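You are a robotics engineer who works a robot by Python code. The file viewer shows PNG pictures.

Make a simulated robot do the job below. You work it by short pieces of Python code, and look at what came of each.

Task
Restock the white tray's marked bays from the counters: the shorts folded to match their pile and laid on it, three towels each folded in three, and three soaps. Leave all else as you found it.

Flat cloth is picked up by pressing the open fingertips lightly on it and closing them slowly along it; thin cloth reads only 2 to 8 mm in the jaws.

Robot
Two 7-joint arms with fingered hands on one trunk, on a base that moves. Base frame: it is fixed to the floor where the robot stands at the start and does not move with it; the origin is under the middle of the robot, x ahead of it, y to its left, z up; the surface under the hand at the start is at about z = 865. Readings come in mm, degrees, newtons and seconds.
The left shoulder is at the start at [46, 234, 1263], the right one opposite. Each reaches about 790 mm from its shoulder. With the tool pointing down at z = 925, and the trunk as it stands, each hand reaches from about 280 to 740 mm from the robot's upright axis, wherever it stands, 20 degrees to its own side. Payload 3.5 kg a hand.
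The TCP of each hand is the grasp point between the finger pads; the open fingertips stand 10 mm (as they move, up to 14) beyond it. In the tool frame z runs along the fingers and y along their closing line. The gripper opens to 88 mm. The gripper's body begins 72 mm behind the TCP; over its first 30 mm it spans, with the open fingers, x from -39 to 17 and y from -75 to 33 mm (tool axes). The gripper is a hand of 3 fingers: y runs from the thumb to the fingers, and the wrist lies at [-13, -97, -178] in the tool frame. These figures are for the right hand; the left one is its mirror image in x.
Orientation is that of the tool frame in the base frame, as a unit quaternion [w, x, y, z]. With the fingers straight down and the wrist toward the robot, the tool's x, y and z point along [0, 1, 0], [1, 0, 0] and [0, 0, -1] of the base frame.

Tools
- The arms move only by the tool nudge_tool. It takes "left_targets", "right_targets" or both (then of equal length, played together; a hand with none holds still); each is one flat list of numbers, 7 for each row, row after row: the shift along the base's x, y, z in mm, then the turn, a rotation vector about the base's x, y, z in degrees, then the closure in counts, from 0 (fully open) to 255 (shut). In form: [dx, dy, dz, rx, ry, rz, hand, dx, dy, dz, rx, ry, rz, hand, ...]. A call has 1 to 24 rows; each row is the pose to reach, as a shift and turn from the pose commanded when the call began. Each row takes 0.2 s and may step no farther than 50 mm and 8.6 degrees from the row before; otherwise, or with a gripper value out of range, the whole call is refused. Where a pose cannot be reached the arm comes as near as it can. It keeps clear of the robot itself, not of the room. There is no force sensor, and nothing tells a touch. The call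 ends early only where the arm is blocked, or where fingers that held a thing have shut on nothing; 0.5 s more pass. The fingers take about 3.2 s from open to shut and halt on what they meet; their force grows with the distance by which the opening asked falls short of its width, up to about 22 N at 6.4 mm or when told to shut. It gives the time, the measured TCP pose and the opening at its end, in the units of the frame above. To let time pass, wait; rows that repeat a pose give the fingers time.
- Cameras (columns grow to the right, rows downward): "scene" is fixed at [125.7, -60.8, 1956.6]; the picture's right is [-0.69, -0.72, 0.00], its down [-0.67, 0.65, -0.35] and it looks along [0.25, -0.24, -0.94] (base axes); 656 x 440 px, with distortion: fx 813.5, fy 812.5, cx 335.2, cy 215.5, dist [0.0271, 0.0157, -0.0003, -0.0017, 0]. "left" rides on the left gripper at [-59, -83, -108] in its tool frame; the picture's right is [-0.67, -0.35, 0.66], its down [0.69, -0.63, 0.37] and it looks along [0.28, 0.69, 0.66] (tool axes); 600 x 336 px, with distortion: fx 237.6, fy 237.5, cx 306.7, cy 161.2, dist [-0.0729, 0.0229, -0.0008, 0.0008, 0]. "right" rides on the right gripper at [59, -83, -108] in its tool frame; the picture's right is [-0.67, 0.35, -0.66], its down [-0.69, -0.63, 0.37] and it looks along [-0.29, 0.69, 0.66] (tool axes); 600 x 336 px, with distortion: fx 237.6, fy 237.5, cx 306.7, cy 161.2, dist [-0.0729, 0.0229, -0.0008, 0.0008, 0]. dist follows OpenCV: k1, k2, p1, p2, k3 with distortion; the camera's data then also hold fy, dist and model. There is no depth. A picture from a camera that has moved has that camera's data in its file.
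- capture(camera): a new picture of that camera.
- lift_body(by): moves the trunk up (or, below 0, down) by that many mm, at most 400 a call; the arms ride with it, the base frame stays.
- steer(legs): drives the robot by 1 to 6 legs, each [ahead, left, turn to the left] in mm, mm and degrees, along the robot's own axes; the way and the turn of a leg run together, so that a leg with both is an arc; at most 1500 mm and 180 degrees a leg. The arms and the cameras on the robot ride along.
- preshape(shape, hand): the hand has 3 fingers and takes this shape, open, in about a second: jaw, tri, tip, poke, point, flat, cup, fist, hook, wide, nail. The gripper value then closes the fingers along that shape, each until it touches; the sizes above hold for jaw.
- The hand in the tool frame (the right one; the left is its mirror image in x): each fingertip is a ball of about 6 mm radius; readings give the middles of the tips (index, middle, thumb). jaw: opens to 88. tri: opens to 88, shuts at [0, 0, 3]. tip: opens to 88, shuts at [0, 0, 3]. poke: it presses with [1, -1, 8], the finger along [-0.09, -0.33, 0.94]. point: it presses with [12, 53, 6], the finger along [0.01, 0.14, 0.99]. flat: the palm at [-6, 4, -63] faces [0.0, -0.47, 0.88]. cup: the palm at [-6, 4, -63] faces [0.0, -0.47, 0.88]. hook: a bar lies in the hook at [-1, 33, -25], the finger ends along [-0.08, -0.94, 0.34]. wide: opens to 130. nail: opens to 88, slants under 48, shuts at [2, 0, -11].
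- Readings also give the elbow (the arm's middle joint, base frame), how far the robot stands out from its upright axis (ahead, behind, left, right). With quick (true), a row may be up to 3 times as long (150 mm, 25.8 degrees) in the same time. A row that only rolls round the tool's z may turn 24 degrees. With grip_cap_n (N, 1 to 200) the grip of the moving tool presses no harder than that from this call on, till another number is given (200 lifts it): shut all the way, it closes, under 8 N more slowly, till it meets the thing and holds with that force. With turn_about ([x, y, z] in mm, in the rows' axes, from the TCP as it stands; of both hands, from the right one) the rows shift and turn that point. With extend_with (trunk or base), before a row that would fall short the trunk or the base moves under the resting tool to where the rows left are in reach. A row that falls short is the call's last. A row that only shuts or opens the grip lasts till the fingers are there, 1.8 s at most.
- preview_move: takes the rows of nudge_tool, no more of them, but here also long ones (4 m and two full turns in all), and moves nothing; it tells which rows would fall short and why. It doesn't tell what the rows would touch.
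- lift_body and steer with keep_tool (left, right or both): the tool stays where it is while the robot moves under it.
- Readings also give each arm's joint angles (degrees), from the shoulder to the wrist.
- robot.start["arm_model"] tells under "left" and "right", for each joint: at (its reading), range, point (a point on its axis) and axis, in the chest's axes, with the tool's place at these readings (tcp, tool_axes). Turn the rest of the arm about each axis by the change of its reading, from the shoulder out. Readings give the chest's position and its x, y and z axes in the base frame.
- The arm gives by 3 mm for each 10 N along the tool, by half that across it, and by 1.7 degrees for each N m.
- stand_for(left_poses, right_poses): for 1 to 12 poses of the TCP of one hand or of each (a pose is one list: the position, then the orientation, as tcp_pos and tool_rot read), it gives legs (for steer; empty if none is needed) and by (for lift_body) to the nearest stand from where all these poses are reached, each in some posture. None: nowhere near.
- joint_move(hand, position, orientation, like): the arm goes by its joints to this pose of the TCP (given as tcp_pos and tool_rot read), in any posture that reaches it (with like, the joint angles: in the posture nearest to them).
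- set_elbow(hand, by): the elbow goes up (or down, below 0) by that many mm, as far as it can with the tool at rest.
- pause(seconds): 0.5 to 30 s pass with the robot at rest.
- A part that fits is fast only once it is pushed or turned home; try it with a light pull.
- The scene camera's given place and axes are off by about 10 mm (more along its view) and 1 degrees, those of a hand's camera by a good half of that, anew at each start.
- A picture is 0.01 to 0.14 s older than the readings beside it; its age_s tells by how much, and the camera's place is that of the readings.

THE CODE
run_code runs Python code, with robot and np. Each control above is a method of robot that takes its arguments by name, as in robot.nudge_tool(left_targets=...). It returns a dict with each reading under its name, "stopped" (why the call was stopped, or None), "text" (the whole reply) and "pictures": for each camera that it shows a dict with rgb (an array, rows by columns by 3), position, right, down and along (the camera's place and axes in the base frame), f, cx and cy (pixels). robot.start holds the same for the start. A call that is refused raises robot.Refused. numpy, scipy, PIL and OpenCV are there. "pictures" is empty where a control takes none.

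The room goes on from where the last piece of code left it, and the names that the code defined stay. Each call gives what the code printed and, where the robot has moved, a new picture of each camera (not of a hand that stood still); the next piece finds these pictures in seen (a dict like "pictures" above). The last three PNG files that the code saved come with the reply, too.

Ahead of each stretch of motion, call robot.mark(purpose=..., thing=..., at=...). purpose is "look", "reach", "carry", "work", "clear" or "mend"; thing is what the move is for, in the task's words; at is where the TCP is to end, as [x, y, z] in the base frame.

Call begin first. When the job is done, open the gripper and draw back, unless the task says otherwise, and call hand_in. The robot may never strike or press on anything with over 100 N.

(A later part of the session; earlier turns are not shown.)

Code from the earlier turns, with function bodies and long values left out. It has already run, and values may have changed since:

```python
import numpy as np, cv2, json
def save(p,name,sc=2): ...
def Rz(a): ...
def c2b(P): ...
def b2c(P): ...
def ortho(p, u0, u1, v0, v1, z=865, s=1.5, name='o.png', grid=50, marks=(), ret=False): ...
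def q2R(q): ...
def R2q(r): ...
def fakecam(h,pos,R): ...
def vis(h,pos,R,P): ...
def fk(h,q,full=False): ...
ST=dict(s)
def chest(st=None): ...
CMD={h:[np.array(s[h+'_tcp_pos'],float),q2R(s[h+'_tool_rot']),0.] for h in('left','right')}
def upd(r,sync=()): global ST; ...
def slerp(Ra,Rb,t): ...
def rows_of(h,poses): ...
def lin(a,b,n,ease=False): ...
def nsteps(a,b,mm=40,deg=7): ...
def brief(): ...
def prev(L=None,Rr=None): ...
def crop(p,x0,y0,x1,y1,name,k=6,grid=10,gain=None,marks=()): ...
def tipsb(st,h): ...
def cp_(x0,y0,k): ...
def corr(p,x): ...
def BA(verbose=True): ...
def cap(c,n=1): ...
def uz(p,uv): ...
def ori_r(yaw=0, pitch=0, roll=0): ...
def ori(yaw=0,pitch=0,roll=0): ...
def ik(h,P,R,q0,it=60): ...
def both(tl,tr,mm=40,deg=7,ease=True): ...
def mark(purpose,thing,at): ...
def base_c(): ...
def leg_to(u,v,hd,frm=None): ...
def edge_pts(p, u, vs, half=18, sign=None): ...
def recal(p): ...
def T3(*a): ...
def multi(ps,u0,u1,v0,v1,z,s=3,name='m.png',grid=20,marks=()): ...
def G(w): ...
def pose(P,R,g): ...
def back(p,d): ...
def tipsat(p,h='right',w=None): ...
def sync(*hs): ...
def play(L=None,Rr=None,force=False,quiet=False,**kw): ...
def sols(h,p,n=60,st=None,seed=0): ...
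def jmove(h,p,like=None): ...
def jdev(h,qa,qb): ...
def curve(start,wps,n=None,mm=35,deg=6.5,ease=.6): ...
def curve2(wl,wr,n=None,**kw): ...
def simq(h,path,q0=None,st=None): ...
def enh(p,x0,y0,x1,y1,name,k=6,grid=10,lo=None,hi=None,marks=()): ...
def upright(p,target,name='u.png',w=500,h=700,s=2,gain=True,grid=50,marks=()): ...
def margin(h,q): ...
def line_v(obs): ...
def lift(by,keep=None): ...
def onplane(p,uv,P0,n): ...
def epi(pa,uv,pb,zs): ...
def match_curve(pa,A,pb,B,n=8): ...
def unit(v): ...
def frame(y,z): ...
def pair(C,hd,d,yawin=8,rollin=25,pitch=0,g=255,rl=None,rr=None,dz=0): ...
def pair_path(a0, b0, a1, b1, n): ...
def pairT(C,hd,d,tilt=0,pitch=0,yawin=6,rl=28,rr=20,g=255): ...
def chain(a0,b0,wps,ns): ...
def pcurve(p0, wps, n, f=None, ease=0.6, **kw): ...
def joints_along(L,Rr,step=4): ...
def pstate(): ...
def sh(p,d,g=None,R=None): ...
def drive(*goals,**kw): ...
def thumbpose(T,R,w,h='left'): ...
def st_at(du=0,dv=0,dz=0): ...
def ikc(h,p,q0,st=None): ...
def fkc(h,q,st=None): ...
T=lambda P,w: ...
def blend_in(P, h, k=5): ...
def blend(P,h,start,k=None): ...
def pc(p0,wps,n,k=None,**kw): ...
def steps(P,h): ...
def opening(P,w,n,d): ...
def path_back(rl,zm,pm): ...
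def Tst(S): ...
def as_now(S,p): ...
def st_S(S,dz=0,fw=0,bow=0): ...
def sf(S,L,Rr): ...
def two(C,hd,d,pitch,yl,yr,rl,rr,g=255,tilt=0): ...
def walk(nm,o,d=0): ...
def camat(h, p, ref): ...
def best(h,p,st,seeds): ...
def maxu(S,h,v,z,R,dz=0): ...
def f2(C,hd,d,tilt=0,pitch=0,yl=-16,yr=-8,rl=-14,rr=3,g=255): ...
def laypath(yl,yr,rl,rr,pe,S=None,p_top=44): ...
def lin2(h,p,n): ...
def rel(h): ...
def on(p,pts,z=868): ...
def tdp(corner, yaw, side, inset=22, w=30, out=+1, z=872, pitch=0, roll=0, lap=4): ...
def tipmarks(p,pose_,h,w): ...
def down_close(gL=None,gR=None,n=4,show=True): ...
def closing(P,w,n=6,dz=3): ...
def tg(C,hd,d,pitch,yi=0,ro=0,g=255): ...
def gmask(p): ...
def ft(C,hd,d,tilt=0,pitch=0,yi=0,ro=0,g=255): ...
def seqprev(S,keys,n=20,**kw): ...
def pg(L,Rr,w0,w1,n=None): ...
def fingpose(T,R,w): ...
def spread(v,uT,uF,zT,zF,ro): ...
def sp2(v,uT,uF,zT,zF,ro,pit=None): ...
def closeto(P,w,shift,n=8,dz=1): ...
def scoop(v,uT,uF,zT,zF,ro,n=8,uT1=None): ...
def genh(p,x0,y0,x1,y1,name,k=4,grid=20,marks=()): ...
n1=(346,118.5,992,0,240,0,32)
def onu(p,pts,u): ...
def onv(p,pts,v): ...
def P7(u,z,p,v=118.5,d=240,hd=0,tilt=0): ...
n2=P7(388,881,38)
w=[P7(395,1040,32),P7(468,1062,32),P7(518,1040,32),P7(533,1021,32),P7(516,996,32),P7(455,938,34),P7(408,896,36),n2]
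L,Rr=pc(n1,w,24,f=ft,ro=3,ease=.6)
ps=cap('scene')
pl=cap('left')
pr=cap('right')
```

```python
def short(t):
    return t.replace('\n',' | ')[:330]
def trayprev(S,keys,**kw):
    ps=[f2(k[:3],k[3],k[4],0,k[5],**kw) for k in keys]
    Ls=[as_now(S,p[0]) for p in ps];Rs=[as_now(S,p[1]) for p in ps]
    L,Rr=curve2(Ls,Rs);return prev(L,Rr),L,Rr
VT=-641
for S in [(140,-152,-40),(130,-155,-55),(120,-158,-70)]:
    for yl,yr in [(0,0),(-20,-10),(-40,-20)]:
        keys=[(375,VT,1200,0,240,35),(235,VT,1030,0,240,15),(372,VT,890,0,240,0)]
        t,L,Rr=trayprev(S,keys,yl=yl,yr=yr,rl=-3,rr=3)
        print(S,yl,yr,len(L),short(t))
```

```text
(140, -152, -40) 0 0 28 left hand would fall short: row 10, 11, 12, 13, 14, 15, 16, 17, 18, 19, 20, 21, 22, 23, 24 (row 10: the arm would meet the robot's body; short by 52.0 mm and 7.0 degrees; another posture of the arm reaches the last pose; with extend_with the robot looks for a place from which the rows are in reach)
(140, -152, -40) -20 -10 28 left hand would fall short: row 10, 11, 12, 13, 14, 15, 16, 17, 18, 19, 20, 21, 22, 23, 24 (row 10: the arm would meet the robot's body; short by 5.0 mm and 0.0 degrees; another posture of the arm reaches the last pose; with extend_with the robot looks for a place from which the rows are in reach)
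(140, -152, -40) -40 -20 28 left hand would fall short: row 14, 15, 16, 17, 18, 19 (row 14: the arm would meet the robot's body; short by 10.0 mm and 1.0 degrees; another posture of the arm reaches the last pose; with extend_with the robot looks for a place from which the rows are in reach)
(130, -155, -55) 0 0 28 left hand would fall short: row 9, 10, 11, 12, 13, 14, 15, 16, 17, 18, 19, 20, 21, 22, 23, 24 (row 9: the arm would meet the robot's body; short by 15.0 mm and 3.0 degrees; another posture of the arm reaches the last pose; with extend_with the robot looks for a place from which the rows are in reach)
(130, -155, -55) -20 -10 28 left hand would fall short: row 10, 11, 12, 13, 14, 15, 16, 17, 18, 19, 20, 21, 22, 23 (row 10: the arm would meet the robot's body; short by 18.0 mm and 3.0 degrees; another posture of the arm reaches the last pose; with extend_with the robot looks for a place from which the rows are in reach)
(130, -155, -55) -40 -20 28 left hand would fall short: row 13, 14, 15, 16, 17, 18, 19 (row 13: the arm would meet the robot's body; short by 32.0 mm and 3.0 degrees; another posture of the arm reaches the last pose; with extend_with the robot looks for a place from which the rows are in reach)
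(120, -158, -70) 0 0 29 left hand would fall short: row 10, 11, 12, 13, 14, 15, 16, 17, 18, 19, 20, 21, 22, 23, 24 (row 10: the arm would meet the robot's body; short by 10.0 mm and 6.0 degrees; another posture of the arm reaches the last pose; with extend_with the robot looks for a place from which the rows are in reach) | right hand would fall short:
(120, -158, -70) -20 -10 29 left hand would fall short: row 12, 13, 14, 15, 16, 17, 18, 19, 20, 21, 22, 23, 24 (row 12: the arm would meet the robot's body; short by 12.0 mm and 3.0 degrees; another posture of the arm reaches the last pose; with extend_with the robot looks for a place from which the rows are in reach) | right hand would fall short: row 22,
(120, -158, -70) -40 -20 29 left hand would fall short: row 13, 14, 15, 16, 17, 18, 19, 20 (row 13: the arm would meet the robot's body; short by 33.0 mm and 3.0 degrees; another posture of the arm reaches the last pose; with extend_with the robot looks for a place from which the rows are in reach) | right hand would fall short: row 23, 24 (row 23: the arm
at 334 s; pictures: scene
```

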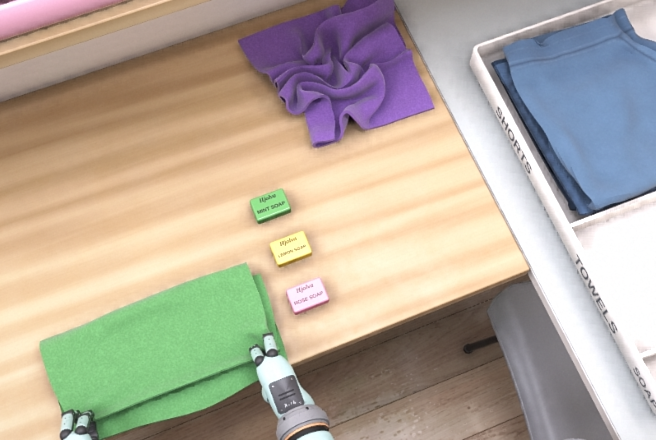

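```python
import re
def summ(t):
    if t.startswith('every row'): return 'OK'
    o=[]
    for l in t.split('\n'):
        m=re.match(r'(\w+) hand would fall short: row ([\d, ]+) \(row \d+: (.*?); short by ([\d.]+) mm and ([\d.]+)',l)
        if m:
            rows=[int(x) for x in m.group(2).split(',')]
            o.append('%s %d-%d %s'%(m.group(1)[0],rows[0],rows[-1],m.group(3)[:28]))
        else: o.append(l[:60])
    return ' | '.join(o)
for S in [(100,-150,-45),(70,-135,-45),(40,-120,-45),(90,-120,-55),(60,-130,-55),(100,-100,-55),(60,-150,-35),(30,-150,-35)]:
    for yl,yr in [(-20,-10),(-35,-20),(-50,-25)]:
        keys=[(228,VT,1075,0,240,20),(228,VT,1020,0,240,10),(362,VT,890,0,240,0)]
        t,L,Rr=trayprev(S,keys,yl=yl,yr=yr,rl=-3,rr=3)
        print(S,yl,yr,len(L),summ(t))
```

```text
(100, -150, -45) -20 -10 20 l 8-16 the arm would meet the robot
(100, -150, -45) -35 -20 20 l 9-14 the arm would meet the robot
(100, -150, -45) -50 -25 20 OK
(70, -135, -45) -20 -10 19 l 8-14 the arm would meet the robot
(70, -135, -45) -35 -20 19 OK
(70, -135, -45) -50 -25 19 OK
(40, -120, -45) -20 -10 19 l 9-13 the arm would meet the robot | r 19-19 the arm is stretched
(40, -120, -45) -35 -20 19 OK
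(40, -120, -45) -50 -25 19 OK
(90, -120, -55) -20 -10 18 l 8-14 the arm would meet the robot | r 17-18 the arm is stretched
(90, -120, -55) -35 -20 18 l 9-11 the arm would meet the robot | r 18-18 the arm is stretched
(90, -120, -55) -50 -25 18 r 18-18 the arm is stretched
(60, -130, -55) -20 -10 17 l 7-12 the arm would meet the robot | r 16-17 the arm is stretched
(60, -130, -55) -35 -20 17 r 16-17 the arm is stretched
(60, -130, -55) -50 -25 17 r 17-17 the arm is stretched
(100, -100, -55) -20 -10 18 l 8-14 the arm would meet the robot | r 16-18 the arm is stretched
(100, -100, -55) -35 -20 18 l 10-10 the arm would meet the robot | r 17-18 the arm is stretched
(100, -100, -55) -50 -25 18 r 18-18 the arm is stretched
(60, -150, -35) -20 -10 21 l 9-16 the arm would meet the robot
(60, -150, -35) -35 -20 21 OK
(60, -150, -35) -50 -25 21 OK
(30, -150, -35) -20 -10 20 l 9-14 the arm would meet the robot
(30, -150, -35) -35 -20 20 OK
(30, -150, -35) -50 -25 20 OK
at 334 s; pictures: scene
```

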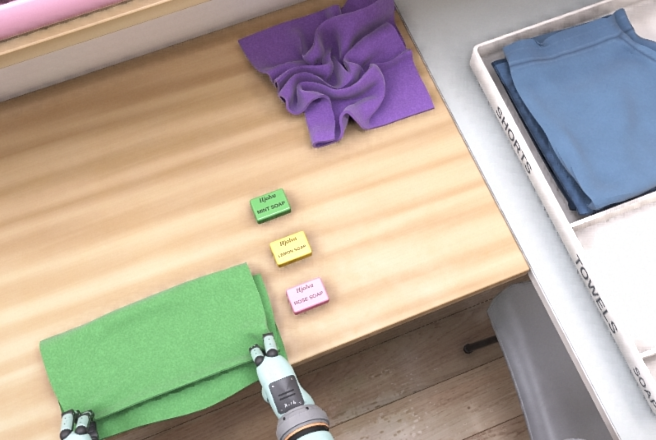

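```python
for S in [(100,-150,-45),(70,-135,-45),(60,-140,-35),(30,-130,-35),(30,-140,-25)]:
    for yl,yr,p1,p2 in [(0,0,-20,-25),(-12,-5,-20,-25),(-20,-10,-15,-20),(-12,-5,-35,-30)]:
        keys=[(228,VT,1075,0,240,p1),(228,VT,1020,0,240,p1),(362,VT,890,0,240,p2)]
        t,L,Rr=trayprev(S,keys,yl=yl,yr=yr,rl=-3,rr=3)
        print(S,yl,yr,p1,len(L),summ(t))
```

```text
(100, -150, -45) 0 0 -20 21 l 7-20 the arm would meet the robot | r 21-21 the arm is stretched
(100, -150, -45) -12 -5 -20 20 l 7-17 the arm would meet the robot | r 20-20 the arm is stretched
(100, -150, -45) -20 -10 -15 20 l 7-16 the arm would meet the robot
(100, -150, -45) -12 -5 -35 22 l 8-19 the arm would meet the robot | r 21-22 the arm is stretched
(70, -135, -45) 0 0 -20 21 l 7-18 the arm would meet the robot | r 19-21 the arm is stretched
(70, -135, -45) -12 -5 -20 20 l 7-16 the arm would meet the robot | r 18-20 the arm is stretched
(70, -135, -45) -20 -10 -15 19 l 7-14 the arm would meet the robot | r 18-19 the arm is stretched
(70, -135, -45) -12 -5 -35 22 r 19-22 the arm is stretched
(60, -140, -35) 0 0 -20 21 l 7-18 the arm would meet the robot | r 21-21 the arm is stretched
(60, -140, -35) -12 -5 -20 21 l 8-16 the arm would meet the robot | r 21-21 the arm is stretched
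(60, -140, -35) -20 -10 -15 21 OK
(60, -140, -35) -12 -5 -35 22 r 21-22 the arm is stretched
(30, -130, -35) 0 0 -20 20 l 7-16 the arm would meet the robot | r 19-20 the arm is stretched
(30, -130, -35) -12 -5 -20 20 r 19-20 the arm is stretched
(30, -130, -35) -20 -10 -15 20 r 19-20 the arm is stretched
(30, -130, -35) -12 -5 -35 22 r 20-22 the arm is stretched
(30, -140, -25) 0 0 -20 22 l 8-22 the arm would meet the robot
(30, -140, -25) -12 -5 -20 22 l 10-22 the arm would meet the robot
(30, -140, -25) -20 -10 -15 22 l 11-22 the arm would meet the robot
(30, -140, -25) -12 -5 -35 22 l 11-22 the arm would meet the robot | r 22-22 the arm is stretched
at 334 s; pictures: scene
```

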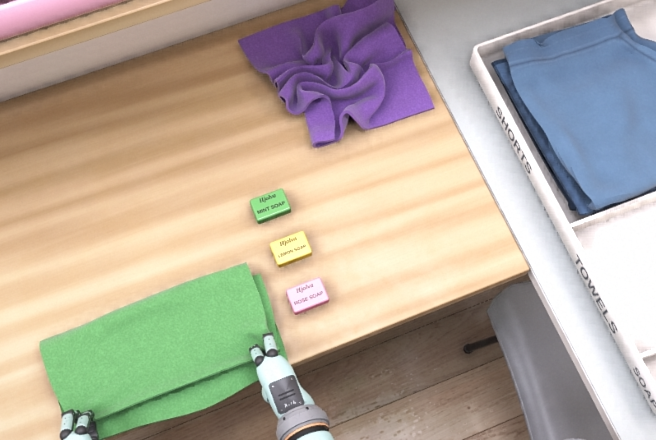

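```python
def hp(u,v,z,yaw,pitch,roll=0,g=255): return pose([u,v,z],ori(yaw,pitch,roll),g)
def tprev(S,keys,d=240,vt=None):
    vt=vt or VT
    Ls=[as_now(S,hp(k[0],vt+d/2,k[1],k[2],k[3],-3)) for k in keys];Rs=[as_now(S,hp(k[0],vt-d/2,k[1],k[4],k[5],3)) for k in keys]
    L,Rr=curve2(Ls,Rs);return summ(prev(L,Rr)),L,Rr
F2k=[(378,1215,-12,35,-5,55),(378,1170,-15,25,-8,45),(232,1024,-22,-12,-10,0),(372,888,-18,-15,-10,-10)]
F1k=[(225,1215,-35,10,-15,55),(225,1170,-30,0,-15,40),(372,1024,-15,0,-8,15),(232,888,-35,10,-15,20)]
for S in [(70,-140,-40),(55,-137,-38),(45,-135,-35),(40,-130,-42)]:
    for nm,k in(('F2',F2k),('F1',F1k)):
        t,L,Rr=tprev(S,k);print(S,nm,len(L),t)
```

```text
(70, -140, -40) F2 29 l 10-22 the arm would meet the robot
(70, -140, -40) F1 30 l 7-17 the arm would meet the robot
(55, -137, -38) F2 30 l 15-19 the arm would meet the robot
(55, -137, -38) F1 30 l 7-16 the arm would meet the robot
(45, -135, -35) F2 30 OK
(45, -135, -35) F1 30 l 7-16 the arm would meet the robot
(40, -130, -42) F2 30 l 15-19 the arm would meet the robot | r 23-24 the arm is stretched
(40, -130, -42) F1 30 OK
at 334 s; pictures: scene
```

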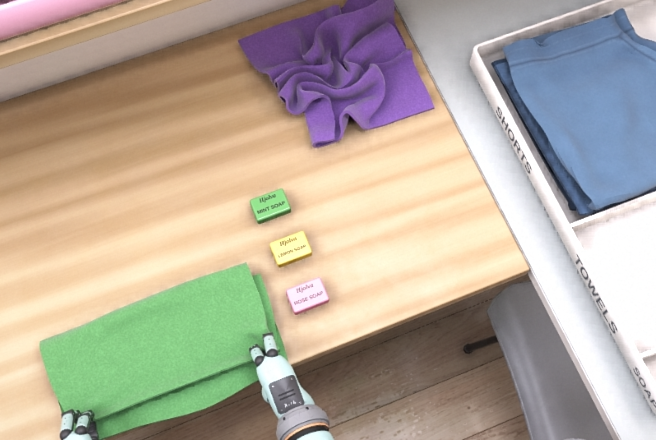

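```python
def jrel(L,Rr,step=3):
    cp,cR=chest();b=np.array(base_c()[:2]+(0,))
    for h,pp_ in(('left',L),('right',Rr)):
        if not pp_: continue
        S=simq(h,pp_)
        for i in list(range(step-1,len(pp_)-1,step))+[len(pp_)-1]:
            J=b2c(fk(h,S[i][0],True)[2]@cR.T+cp)-b;print(h[0],i,S[i][0].astype(int),S[i][1],'tcp',(b2c(pp_[i][0])-b).round(),'elb',J[3].round(),'wr',J[5].round())
t,L,Rr=tprev((55,-137,-38),F2k);print(t);jrel(L,Rr)
print(prev(L,Rr))
```

```text
l 15-19 the arm would meet the robot
l 2 [ 26  27 -56 123  -5 -99 103] 0 tcp [443.  77. 979.] elb [166. 347. 995.] wr [ 257.   83. 1063.]
l 5 [  37    5  -47  119    4 -120   94] 0 tcp [ 460.   12. 1088.] elb [ 213.  227. 1003.] wr [ 274.    2. 1171.]
l 8 [  51  -13  -38  104    2 -130   93] 0 tcp [ 476.  -50. 1169.] elb [ 239.  124. 1057.] wr [ 294.  -75. 1257.]
l 11 [  64  -22  -32   86    2 -135  101] 0 tcp [ 487.  -94. 1208.] elb [ 246.   70. 1111.] wr [ 309. -142. 1295.]
l 14 [  71  -22  -31   78   16 -146  116] 0 tcp [ 491. -105. 1203.] elb [ 256.   62. 1138.] wr [ 321. -163. 1305.]
l 17 [  65  -22  -34   78   43 -156  132] 0 tcp [ 453. -135. 1113.] elb [ 247.   68. 1114.] wr [ 324. -162. 1268.]
l 20 [  66  -22  -44   73   72 -154  149] 0 tcp [ 379. -192. 1039.] elb [ 245.   65. 1116.] wr [ 301. -194. 1229.]
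l 23 [  63  -16  -50   69   66 -134  138] 0 tcp [ 390. -183.  974.] elb [ 256.   93. 1100.] wr [ 335. -175. 1167.]
l 26 [  62   -9  -54   63   60 -117  127] 0 tcp [ 437. -147.  922.] elb [ 271.  125. 1094.] wr [ 385. -138. 1112.]
l 29 [  63   -6  -54   54   57 -103  115] 0 tcp [ 486. -109.  888.] elb [ 280.  138. 1098.] wr [ 432. -105. 1083.]
r 2 [ 29  51 -56 125  -5 -77 108] 0 tcp [ 475. -152.  983.] elb [ 166. -443. 1071.] wr [ 288. -183. 1056.]
r 5 [ 41  68 -48 124  10 -59 103] 0 tcp [ 533. -204. 1094.] elb [ 183. -488. 1169.] wr [ 349. -254. 1157.]
r 8 [ 51  78 -48 111  14 -30  93] 0 tcp [ 590. -253. 1174.] elb [ 179. -502. 1233.] wr [ 406. -327. 1225.]
r 11 [ 58  78 -52  94  11  -2  84] 0 tcp [ 628. -287. 1210.] elb [ 191. -496. 1250.] wr [ 456. -385. 1247.]
r 14 [ 63  77 -60  86   5  11  83] 0 tcp [ 638. -295. 1196.] elb [ 202. -490. 1257.] wr [ 476. -407. 1237.]
r 17 [  90   82 -105   88   -1   13  100] 0 tcp [ 599. -325. 1111.] elb [ 200. -482. 1325.] wr [ 461. -426. 1217.]
r 20 [ 110   81 -138   90  -15   22  113] 0 tcp [ 529. -379. 1046.] elb [ 196. -470. 1369.] wr [ 435. -454. 1209.]
r 23 [ 103   69 -140   81  -14   24  116] 0 tcp [ 535. -374.  982.] elb [ 248. -438. 1346.] wr [ 468. -436. 1161.]
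r 26 [  93   52 -137   62  -12   29  118] 0 tcp [ 584. -337.  926.] elb [ 304. -382. 1290.] wr [ 529. -389. 1110.]
r 29 [  81   33 -137   27  -14   47  118] 0 tcp [ 633. -299.  888.] elb [ 329. -312. 1200.] wr [ 585. -352. 1076.]
left hand would fall short: row 15, 16, 17, 18, 19 (row 15: the arm would meet the robot's body; short by 68.0 mm and 11.0 degrees; another posture of the arm reaches the last pose; with extend_with the robot looks for a place from which the rows are in reach)
at 334 s; pictures: scene
```

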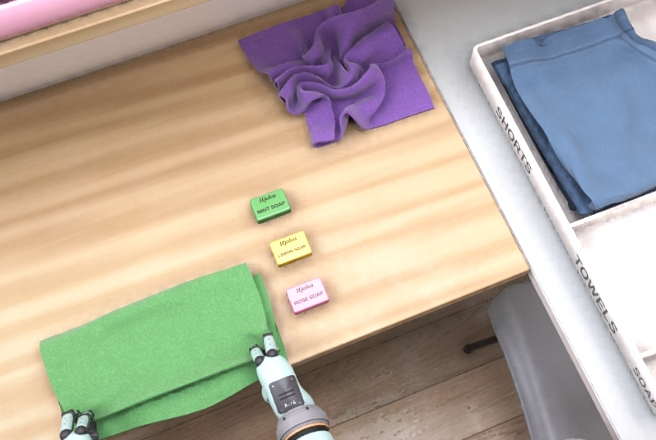

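```python
def footclear(S,F=(-4,-410)):
    d=np.array([F[0]-S[0],F[1]-S[1]]);a=np.radians(S[2]);f=d@[np.cos(a),np.sin(a)];l=d@[-np.sin(a),np.cos(a)]
    return round(float(np.hypot(max(f-228,-250-f,0),max(abs(l)-200,0))))
F2k=[(378,1215,-15,35,-10,55),(378,1170,-18,25,-12,45),(232,1024,-28,-10,-18,10),(372,888,-18,-12,-15,-3)]
for hd in(-34,-39,-44):
  for u in(20,40,60):
    o=[]
    for v in(-115,-135):
        S=(u,v,hd);t,L,Rr=tprev(S,F2k,d=220);o.append('%s c%d %s'%(S,footclear(S),t))
    print(' || '.join(o))
```

```text
(20, -115, -34) c58 l 23-24 the arm would meet the robot || (20, -135, -34) c41 OK
(40, -115, -34) c69 l 17-24 the arm would meet the robot || (40, -135, -34) c53 OK
(60, -115, -34) c80 l 16-24 the arm would meet the robot || (60, -135, -34) c64 OK
(20, -115, -39) c44 r 24-24 the arm is stretched || (20, -135, -39) c29 OK
(40, -115, -39) c57 OK || (40, -135, -39) c41 OK
(60, -115, -39) c70 OK || (60, -135, -39) c54 OK
(20, -115, -44) c29 r 23-24 the arm is stretched || (20, -135, -44) c14 r 24-24 the arm is stretched
(40, -115, -44) c43 r 24-24 the arm is stretched || (40, -135, -44) c28 l 16-17 the arm would meet the robot
(60, -115, -44) c57 OK || (60, -135, -44) c42 l 15-19 the arm would meet the robot
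at 334 s; pictures: scene
```

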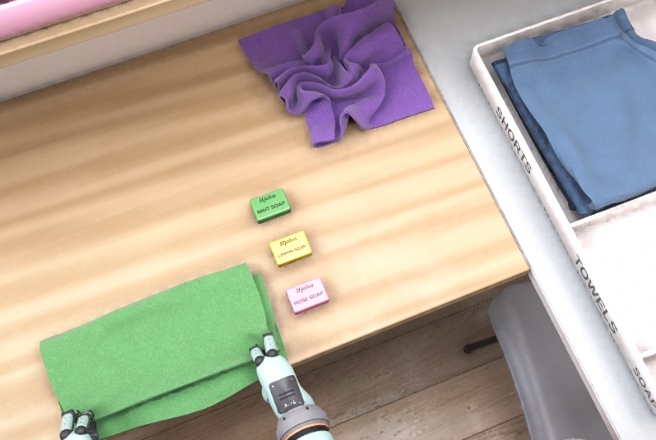

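```python
n3=P7(336,879,58)
w=[P7(380,905,40),P7(352,928,46),P7(340,908,53),n3]
L,Rr=pc(n2,w,11,f=ft,ro=3,ease=.5)
print([tuple(int(x) for x in np.round(b2c(p[0]))[[0,2]]) for p in L])
mark('work','green towel',c2b(n3[:3]))
r=play(L,Rr)
ps=cap('scene'); pl=cap('left'); pr=cap('right')
ortho(ps,320,560,-80,320,z=874,s=3,name='a.png',grid=20); save(pl,'l.png',2); save(pr,'r.png',2)
```

```text
[(387, 889), (383, 899), (377, 909), (366, 920), (354, 928), (347, 926), (343, 918), (340, 908), (338, 898), (337, 888), (336, 879)]
t=336.3 left c=[335.4 238.  879.6] err=[-0.6 -0.5  0.6] 0.3deg w=0.2 q=[12, 36, -72, 108, -53, -90, 136]
   right c=[335.5  -0.9 879.4] err=[-0.5  0.6  0.4] 0.3deg w=1.0 q=[13, 35, -72, 107, -53, -90, 135]
at 336 s; pictures: scene, right, left, a.png, l.png, r.png
```

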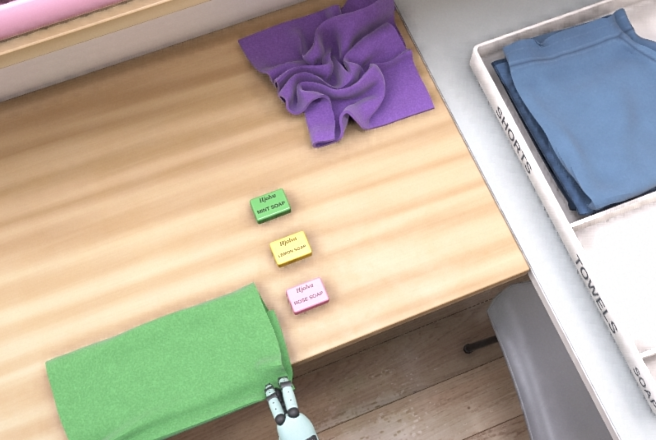

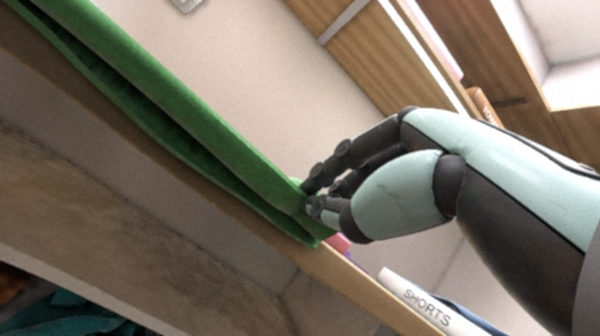

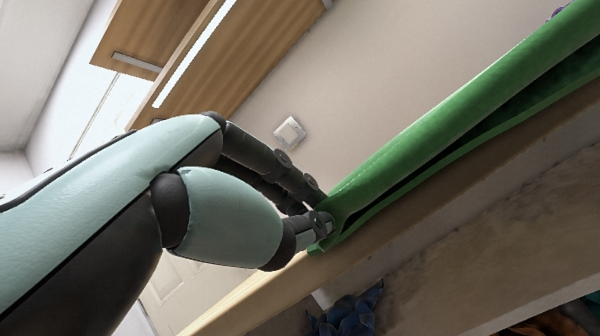

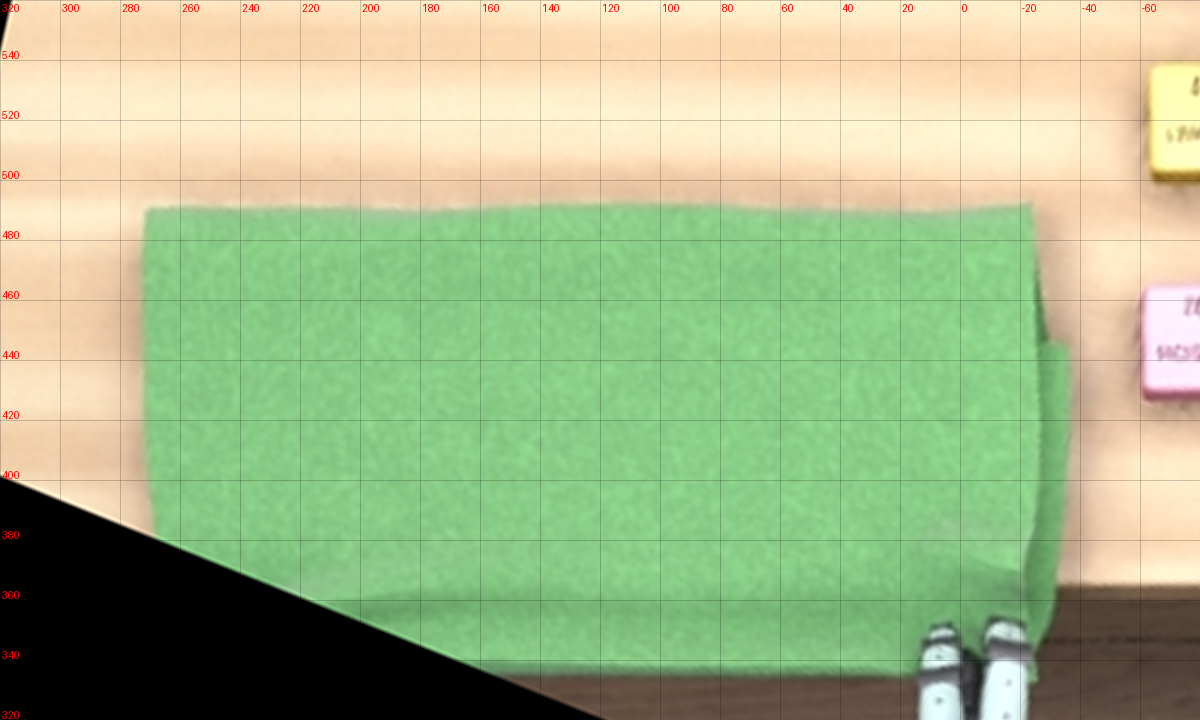

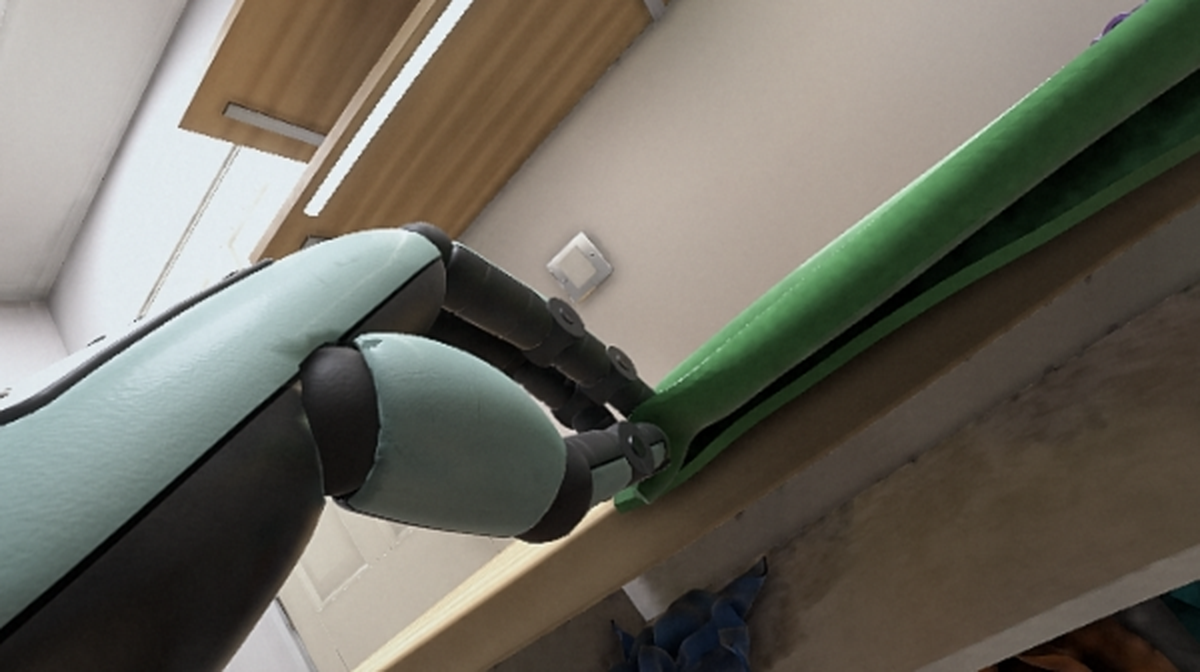

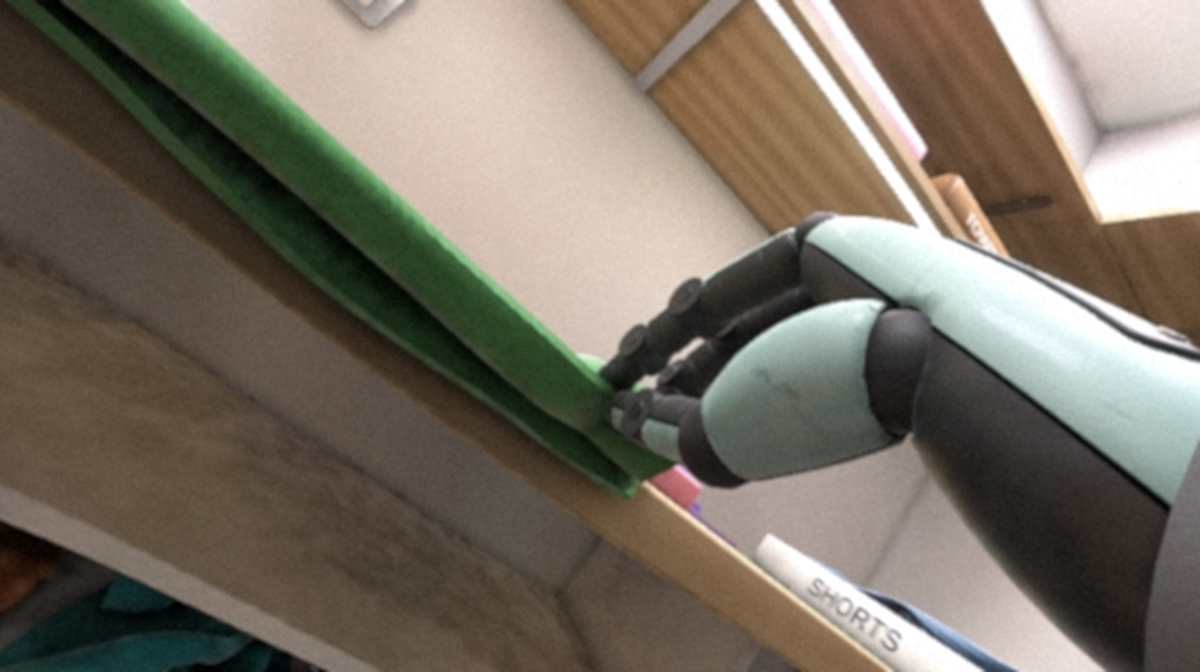

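```python
for v in(-29,-32,-35): print('R',v,onv(pr,[(632/2,497/2),(645/2,483/2),(672/2,468/2)],v).tolist())
for v in(263,266,269): print('L',v,onv(pl,[(617/2,509/2),(640/2,500/2)],v).tolist())
# mid edge by both cameras
enh(pl,290,60,600,270,'a.png',k=4); enh(pr,0,0,350,260,'b.png',k=3)
for u in(340,348,356):
    print(u,onu(pl,[(1190/2,150/2),(1000/2,255/2),(800/2,385/2)],u).tolist(),onu(pr,[(30/2,20/2),(200/2,180/2),(330/2,295/2),(500/2,415/2)],u).tolist())
```

```text
R -29 [[349.2, -29.0, 859.9], [347.7, -29.0, 866.3], [339.9, -29.0, 875.5]]
R -32 [[353.9, -32.0, 859.7], [352.4, -32.0, 866.3], [344.4, -32.0, 875.8]]
R -35 [[358.7, -35.0, 859.5], [357.1, -35.0, 866.3], [348.8, -35.0, 876.1]]
L 263 [[350.2, 263.0, 865.6], [365.6, 263.0, 862.0]]
L 266 [[355.2, 266.0, 865.0], [371.2, 266.0, 861.3]]
L 269 [[360.2, 269.0, 864.5], [376.8, 269.0, 860.6]]
340 [[340.0, 109.5, 857.3], [340.0, 144.7, 862.1], [340.0, 195.5, 865.2]] [[340.0, 159.9, 861.2], [340.0, 119.2, 856.3], [340.0, 81.2, 854.0], [340.0, 27.2, 856.2]]
348 [[348.0, 104.7, 855.8], [348.0, 142.2, 860.9], [348.0, 196.3, 864.2]] [[348.0, 165.7, 860.8], [348.0, 122.6, 855.7], [348.0, 82.3, 853.2], [348.0, 25.2, 855.6]]
356 [[356.0, 99.9, 854.3], [356.0, 139.7, 859.7], [356.0, 197.1, 863.2]] [[356.0, 171.5, 860.5], [356.0, 126.0, 855.1], [356.0, 83.5, 852.4], [356.0, 23.1, 854.9]]
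at 336 s; pictures: a.png, b.png
```

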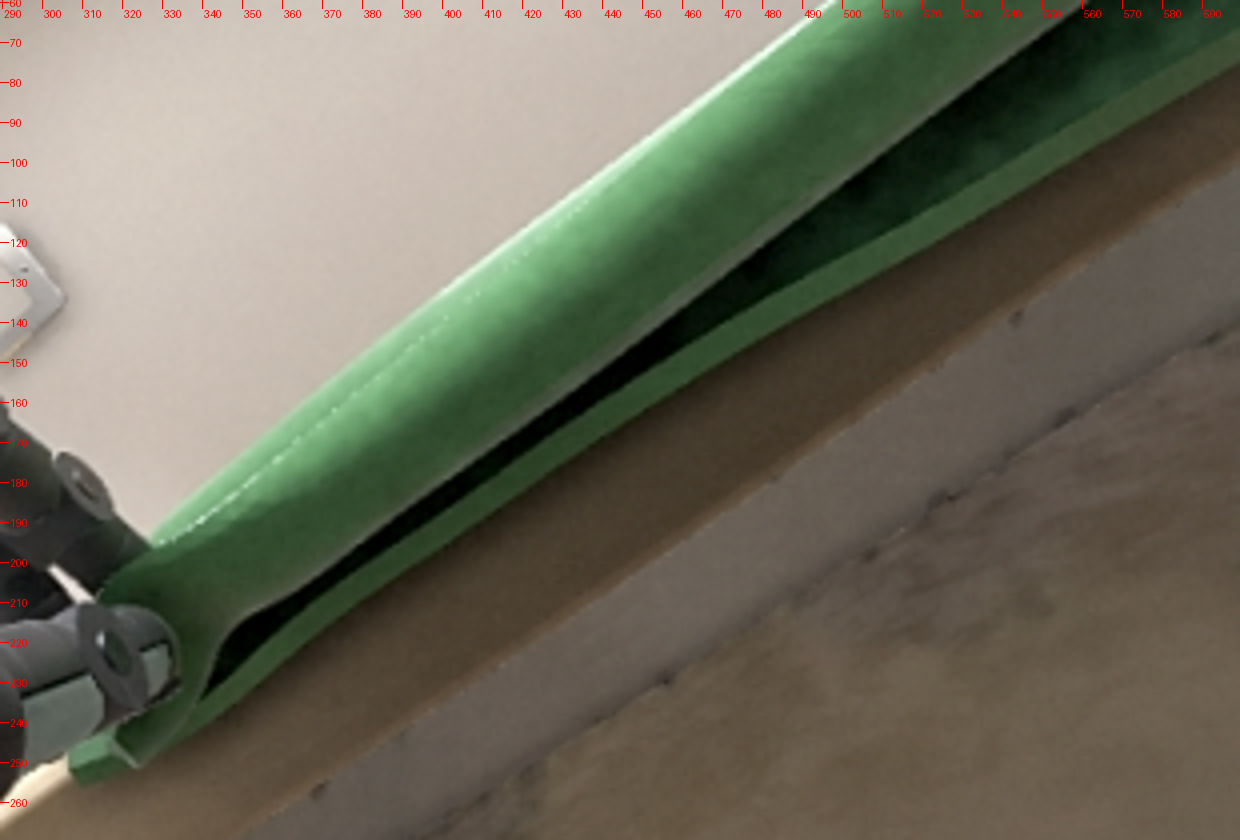

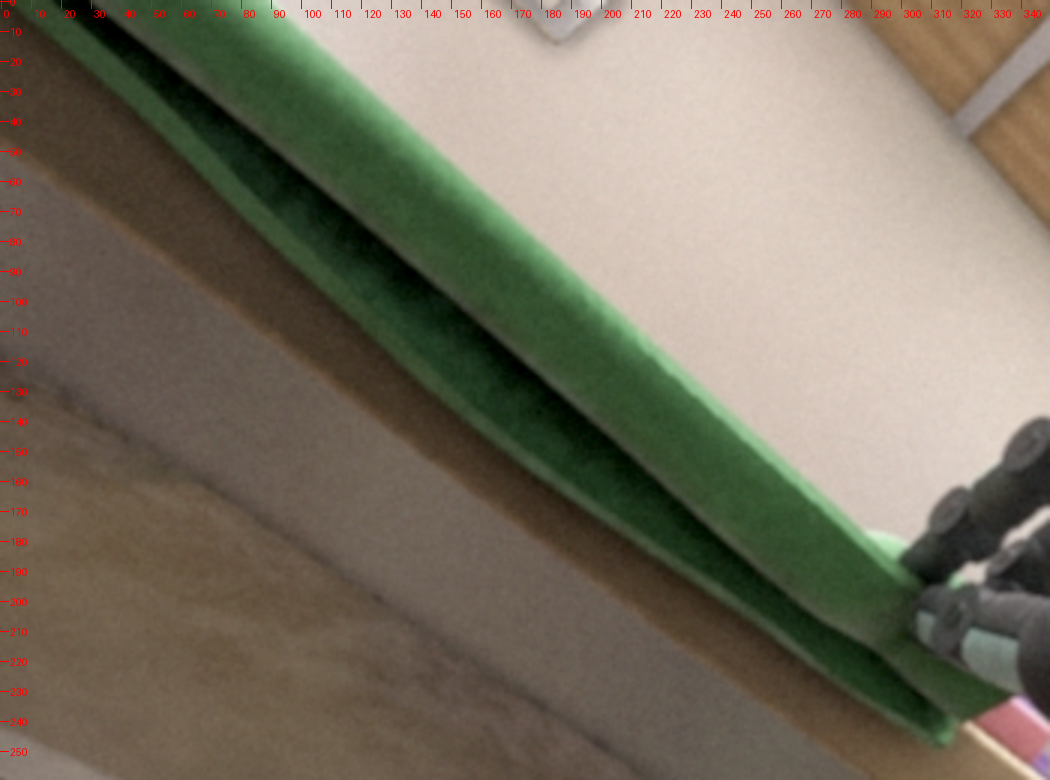

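```python
VG=124;DG=220
def sp2(uT,uF,dz=0,zT=877,zF=872,v=None,d=None):
    v=VG if v is None else v; d=d or DG
    return spread(v+d/2,uT,uF,zT+dz,zF+dz,-3),spread(v-d/2,uT,uF,zT+dz,zF+dz,3)
hl,hr=sp2(468,502,dz=28)
k=[ft((331,118.5,879),0,240,0,58,ro=3,g=G(20)),ft((308,118.5,892),0,240,0,52,ro=3,g=G(26)),ft((335,120,940),0,235,0,36,ro=3,g=G(26)),ft((435,123,940),0,224,0,8,ro=3,g=G(24))]
L0=curve(CMD['left'],[k[0][0]],n=4,ease=0);R0=curve(CMD['right'],[k[0][1]],n=4,ease=0)
L1=curve(k[0][0],[x[0] for x in k[1:]]+[hl],n=17,ease=.5);R1=curve(k[0][1],[x[1] for x in k[1:]]+[hr],n=17,ease=.5)
L=L0+L1;Rr=R0+R1
print(len(L),len(Rr),steps(L,'left'),prev(L,Rr))
mark('reach','green towel',(hl[0]+hr[0])/2)
r=play(L,Rr)
ps=cap('scene'); pl=cap('left'); pr=cap('right')
ortho(ps,320,560,-80,320,z=874,s=3,name='a.png',grid=20); save(pl,'l.png',2); save(pr,'r.png',2)
```

```text
21 21 (np.float64(19.4), np.float64(4.9)) every row is in reach
t=341.0 left c=[486.  234.3 905.7] err=[0.6 0.2 0.2] 0.5deg w=23.2 q=[44, 31, -42, 91, 59, -95, 79]
   right c=[485.2  13.9 906. ] err=[-0.2  0.1  0.5] 0.2deg w=23.0 q=[43, 25, -39, 90, 56, -99, 79]
at 341 s; pictures: scene, right, left, a.png, l.png, r.png
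```

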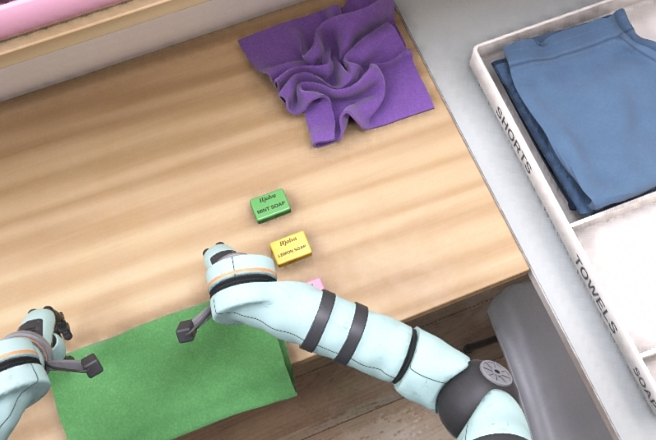

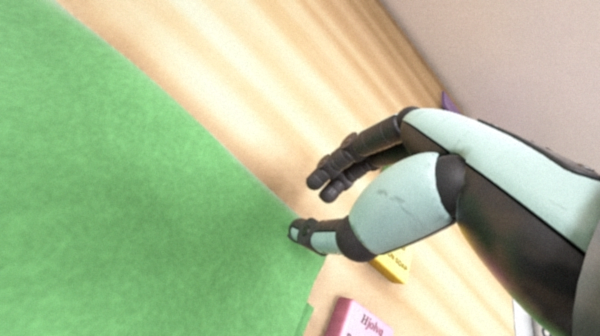

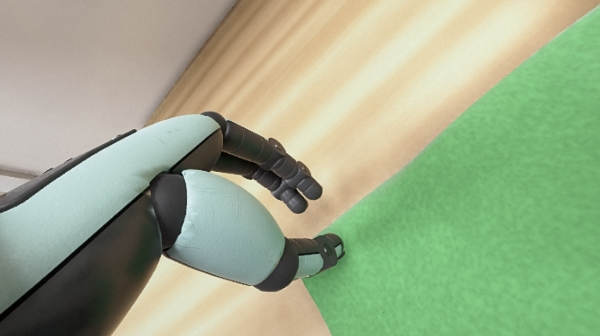

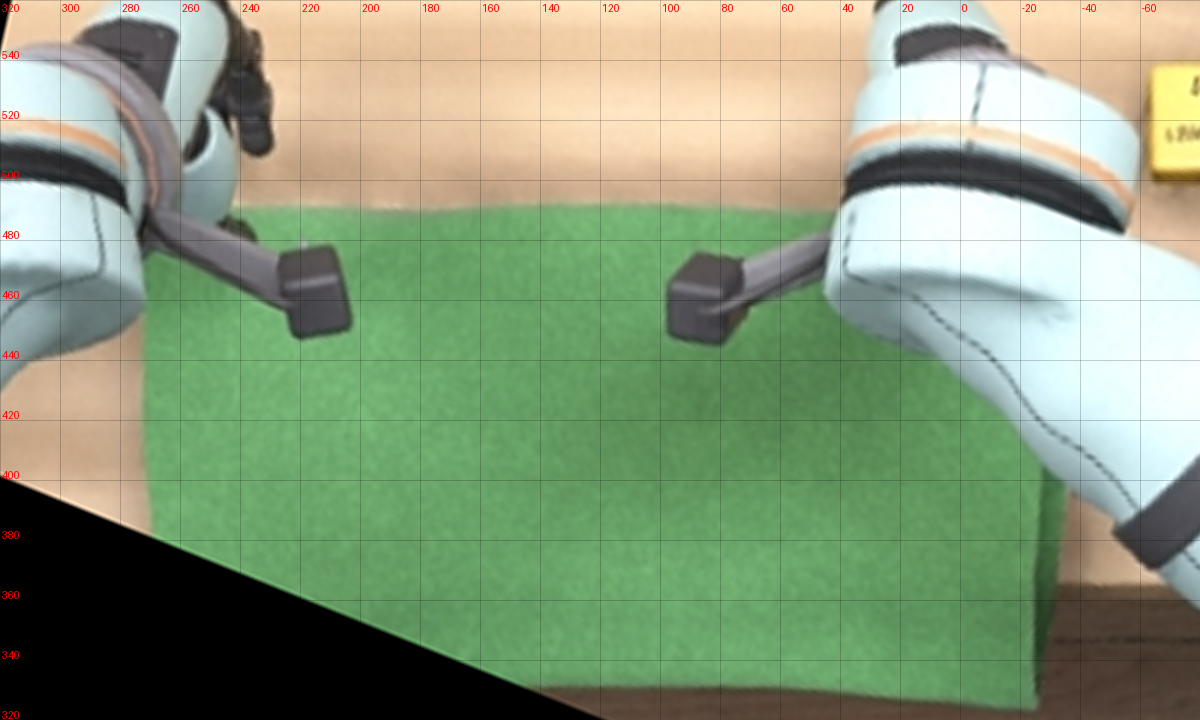

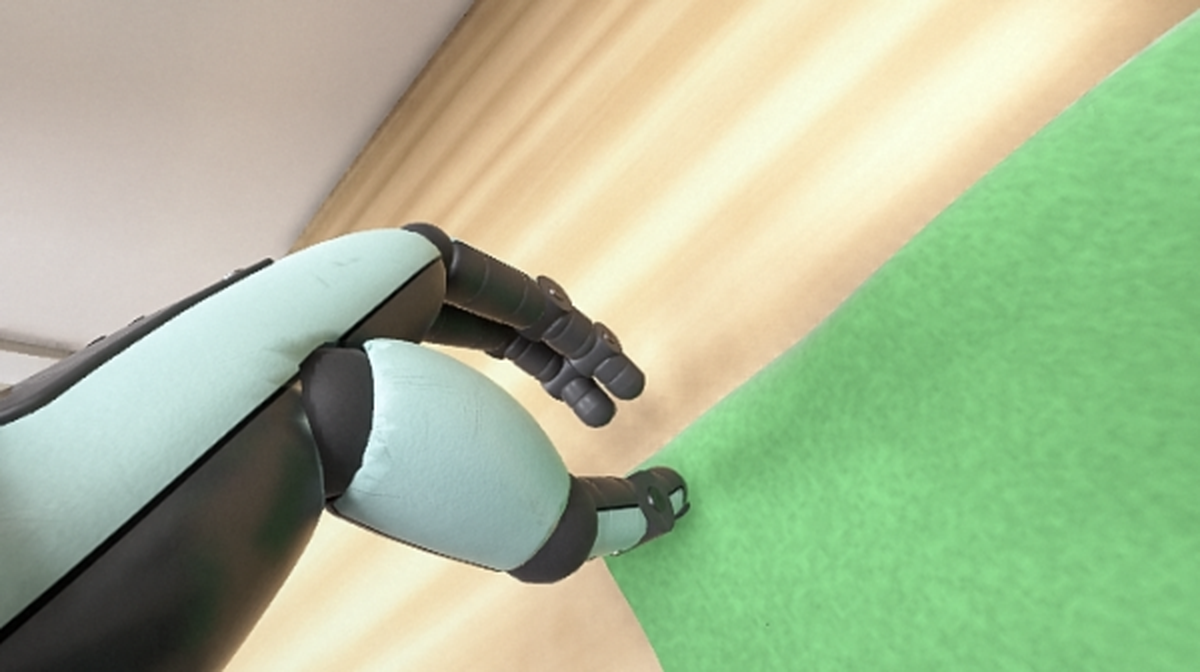

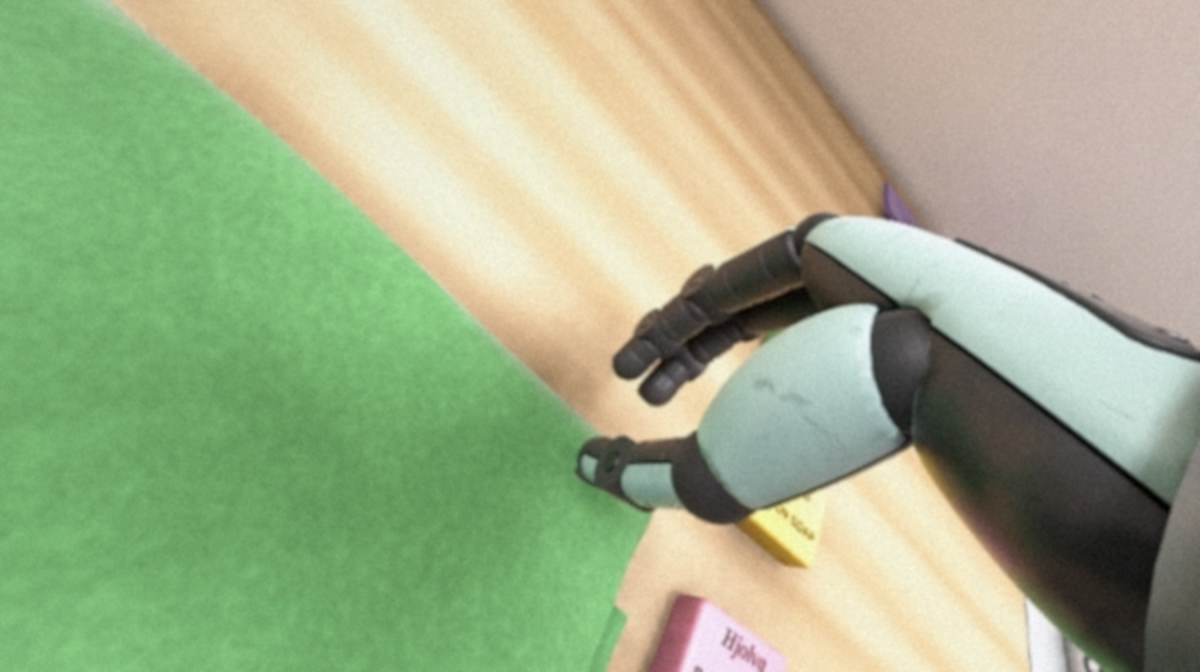

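```python
print(on(pl,[(680/2,437/2),(800/2,340/2),(950/2,205/2),(1100/2,82/2)],z=878).round(1).tolist())
print(on(pr,[(580/2,420/2),(480/2,325/2),(300/2,158/2),(150/2,35/2),(621/2,608/2)],z=878).round(1).tolist())
print(b2c(tipsb(ST,'left')),b2c(tipsb(ST,'right')))
```

```text
[[488.3, 231.7, 878.0], [488.4, 184.8, 878.0], [490.8, 131.0, 878.0], [490.5, 86.8, 878.0]]
[[486.9, 14.0, 878.0], [489.3, 61.2, 878.0], [491.1, 133.8, 878.0], [488.7, 181.0, 878.0], [444.7, -32.6, 878.0]]
[[501.9 227.9 901.3]
 [503.8 243.2 899.6]
 [468.2 234.3 905.2]] [[502.   19.2 901.2]
 [502.3   4.9 899.9]
 [467.4  14.5 906.5]]
at 341 s; pictures: none, as the robot has not moved
```

```python
uT,uF=466,502
gl,gr=sp2(uT,uF)
L=curve(CMD['left'],[gl],n=4,ease=.8)+scoop(VG+DG/2,uT,uF,877,872,-3,n=7)
Rr=curve(CMD['right'],[gr],n=4,ease=.8)+scoop(VG-DG/2,uT,uF,877,872,3,n=7)
mark('reach','green towel',(gl[0]+gr[0])/2)
r=play(L,Rr)
ps=cap('scene'); pl=cap('left'); pr=cap('right')
save(pl,'l.png',2); save(pr,'r.png',2)
print(b2c(tipsb(ST,'left')),b2c(tipsb(ST,'right')))
```

```text
t=344.0 left c=[474.3 234.1 878.3] err=[ 0.8 -0.   0.6] 0.6deg w=4.0 q=[42, 30, -43, 90, 57, -93, 78]
   right c=[474.   13.5 878.8] err=[ 0.5 -0.3  1.1] 0.2deg w=6.0 q=[41, 24, -40, 88, 54, -96, 78]
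[[480.3 222.6 874.7]
 [479.  243.3 876.3]
 [468.8 231.2 878.4]] [[481.3  24.2 875.7]
 [480.7   3.9 875.3]
 [470.9  17.4 879.3]]
at 344 s; pictures: scene, right, left, l.png, r.png
```

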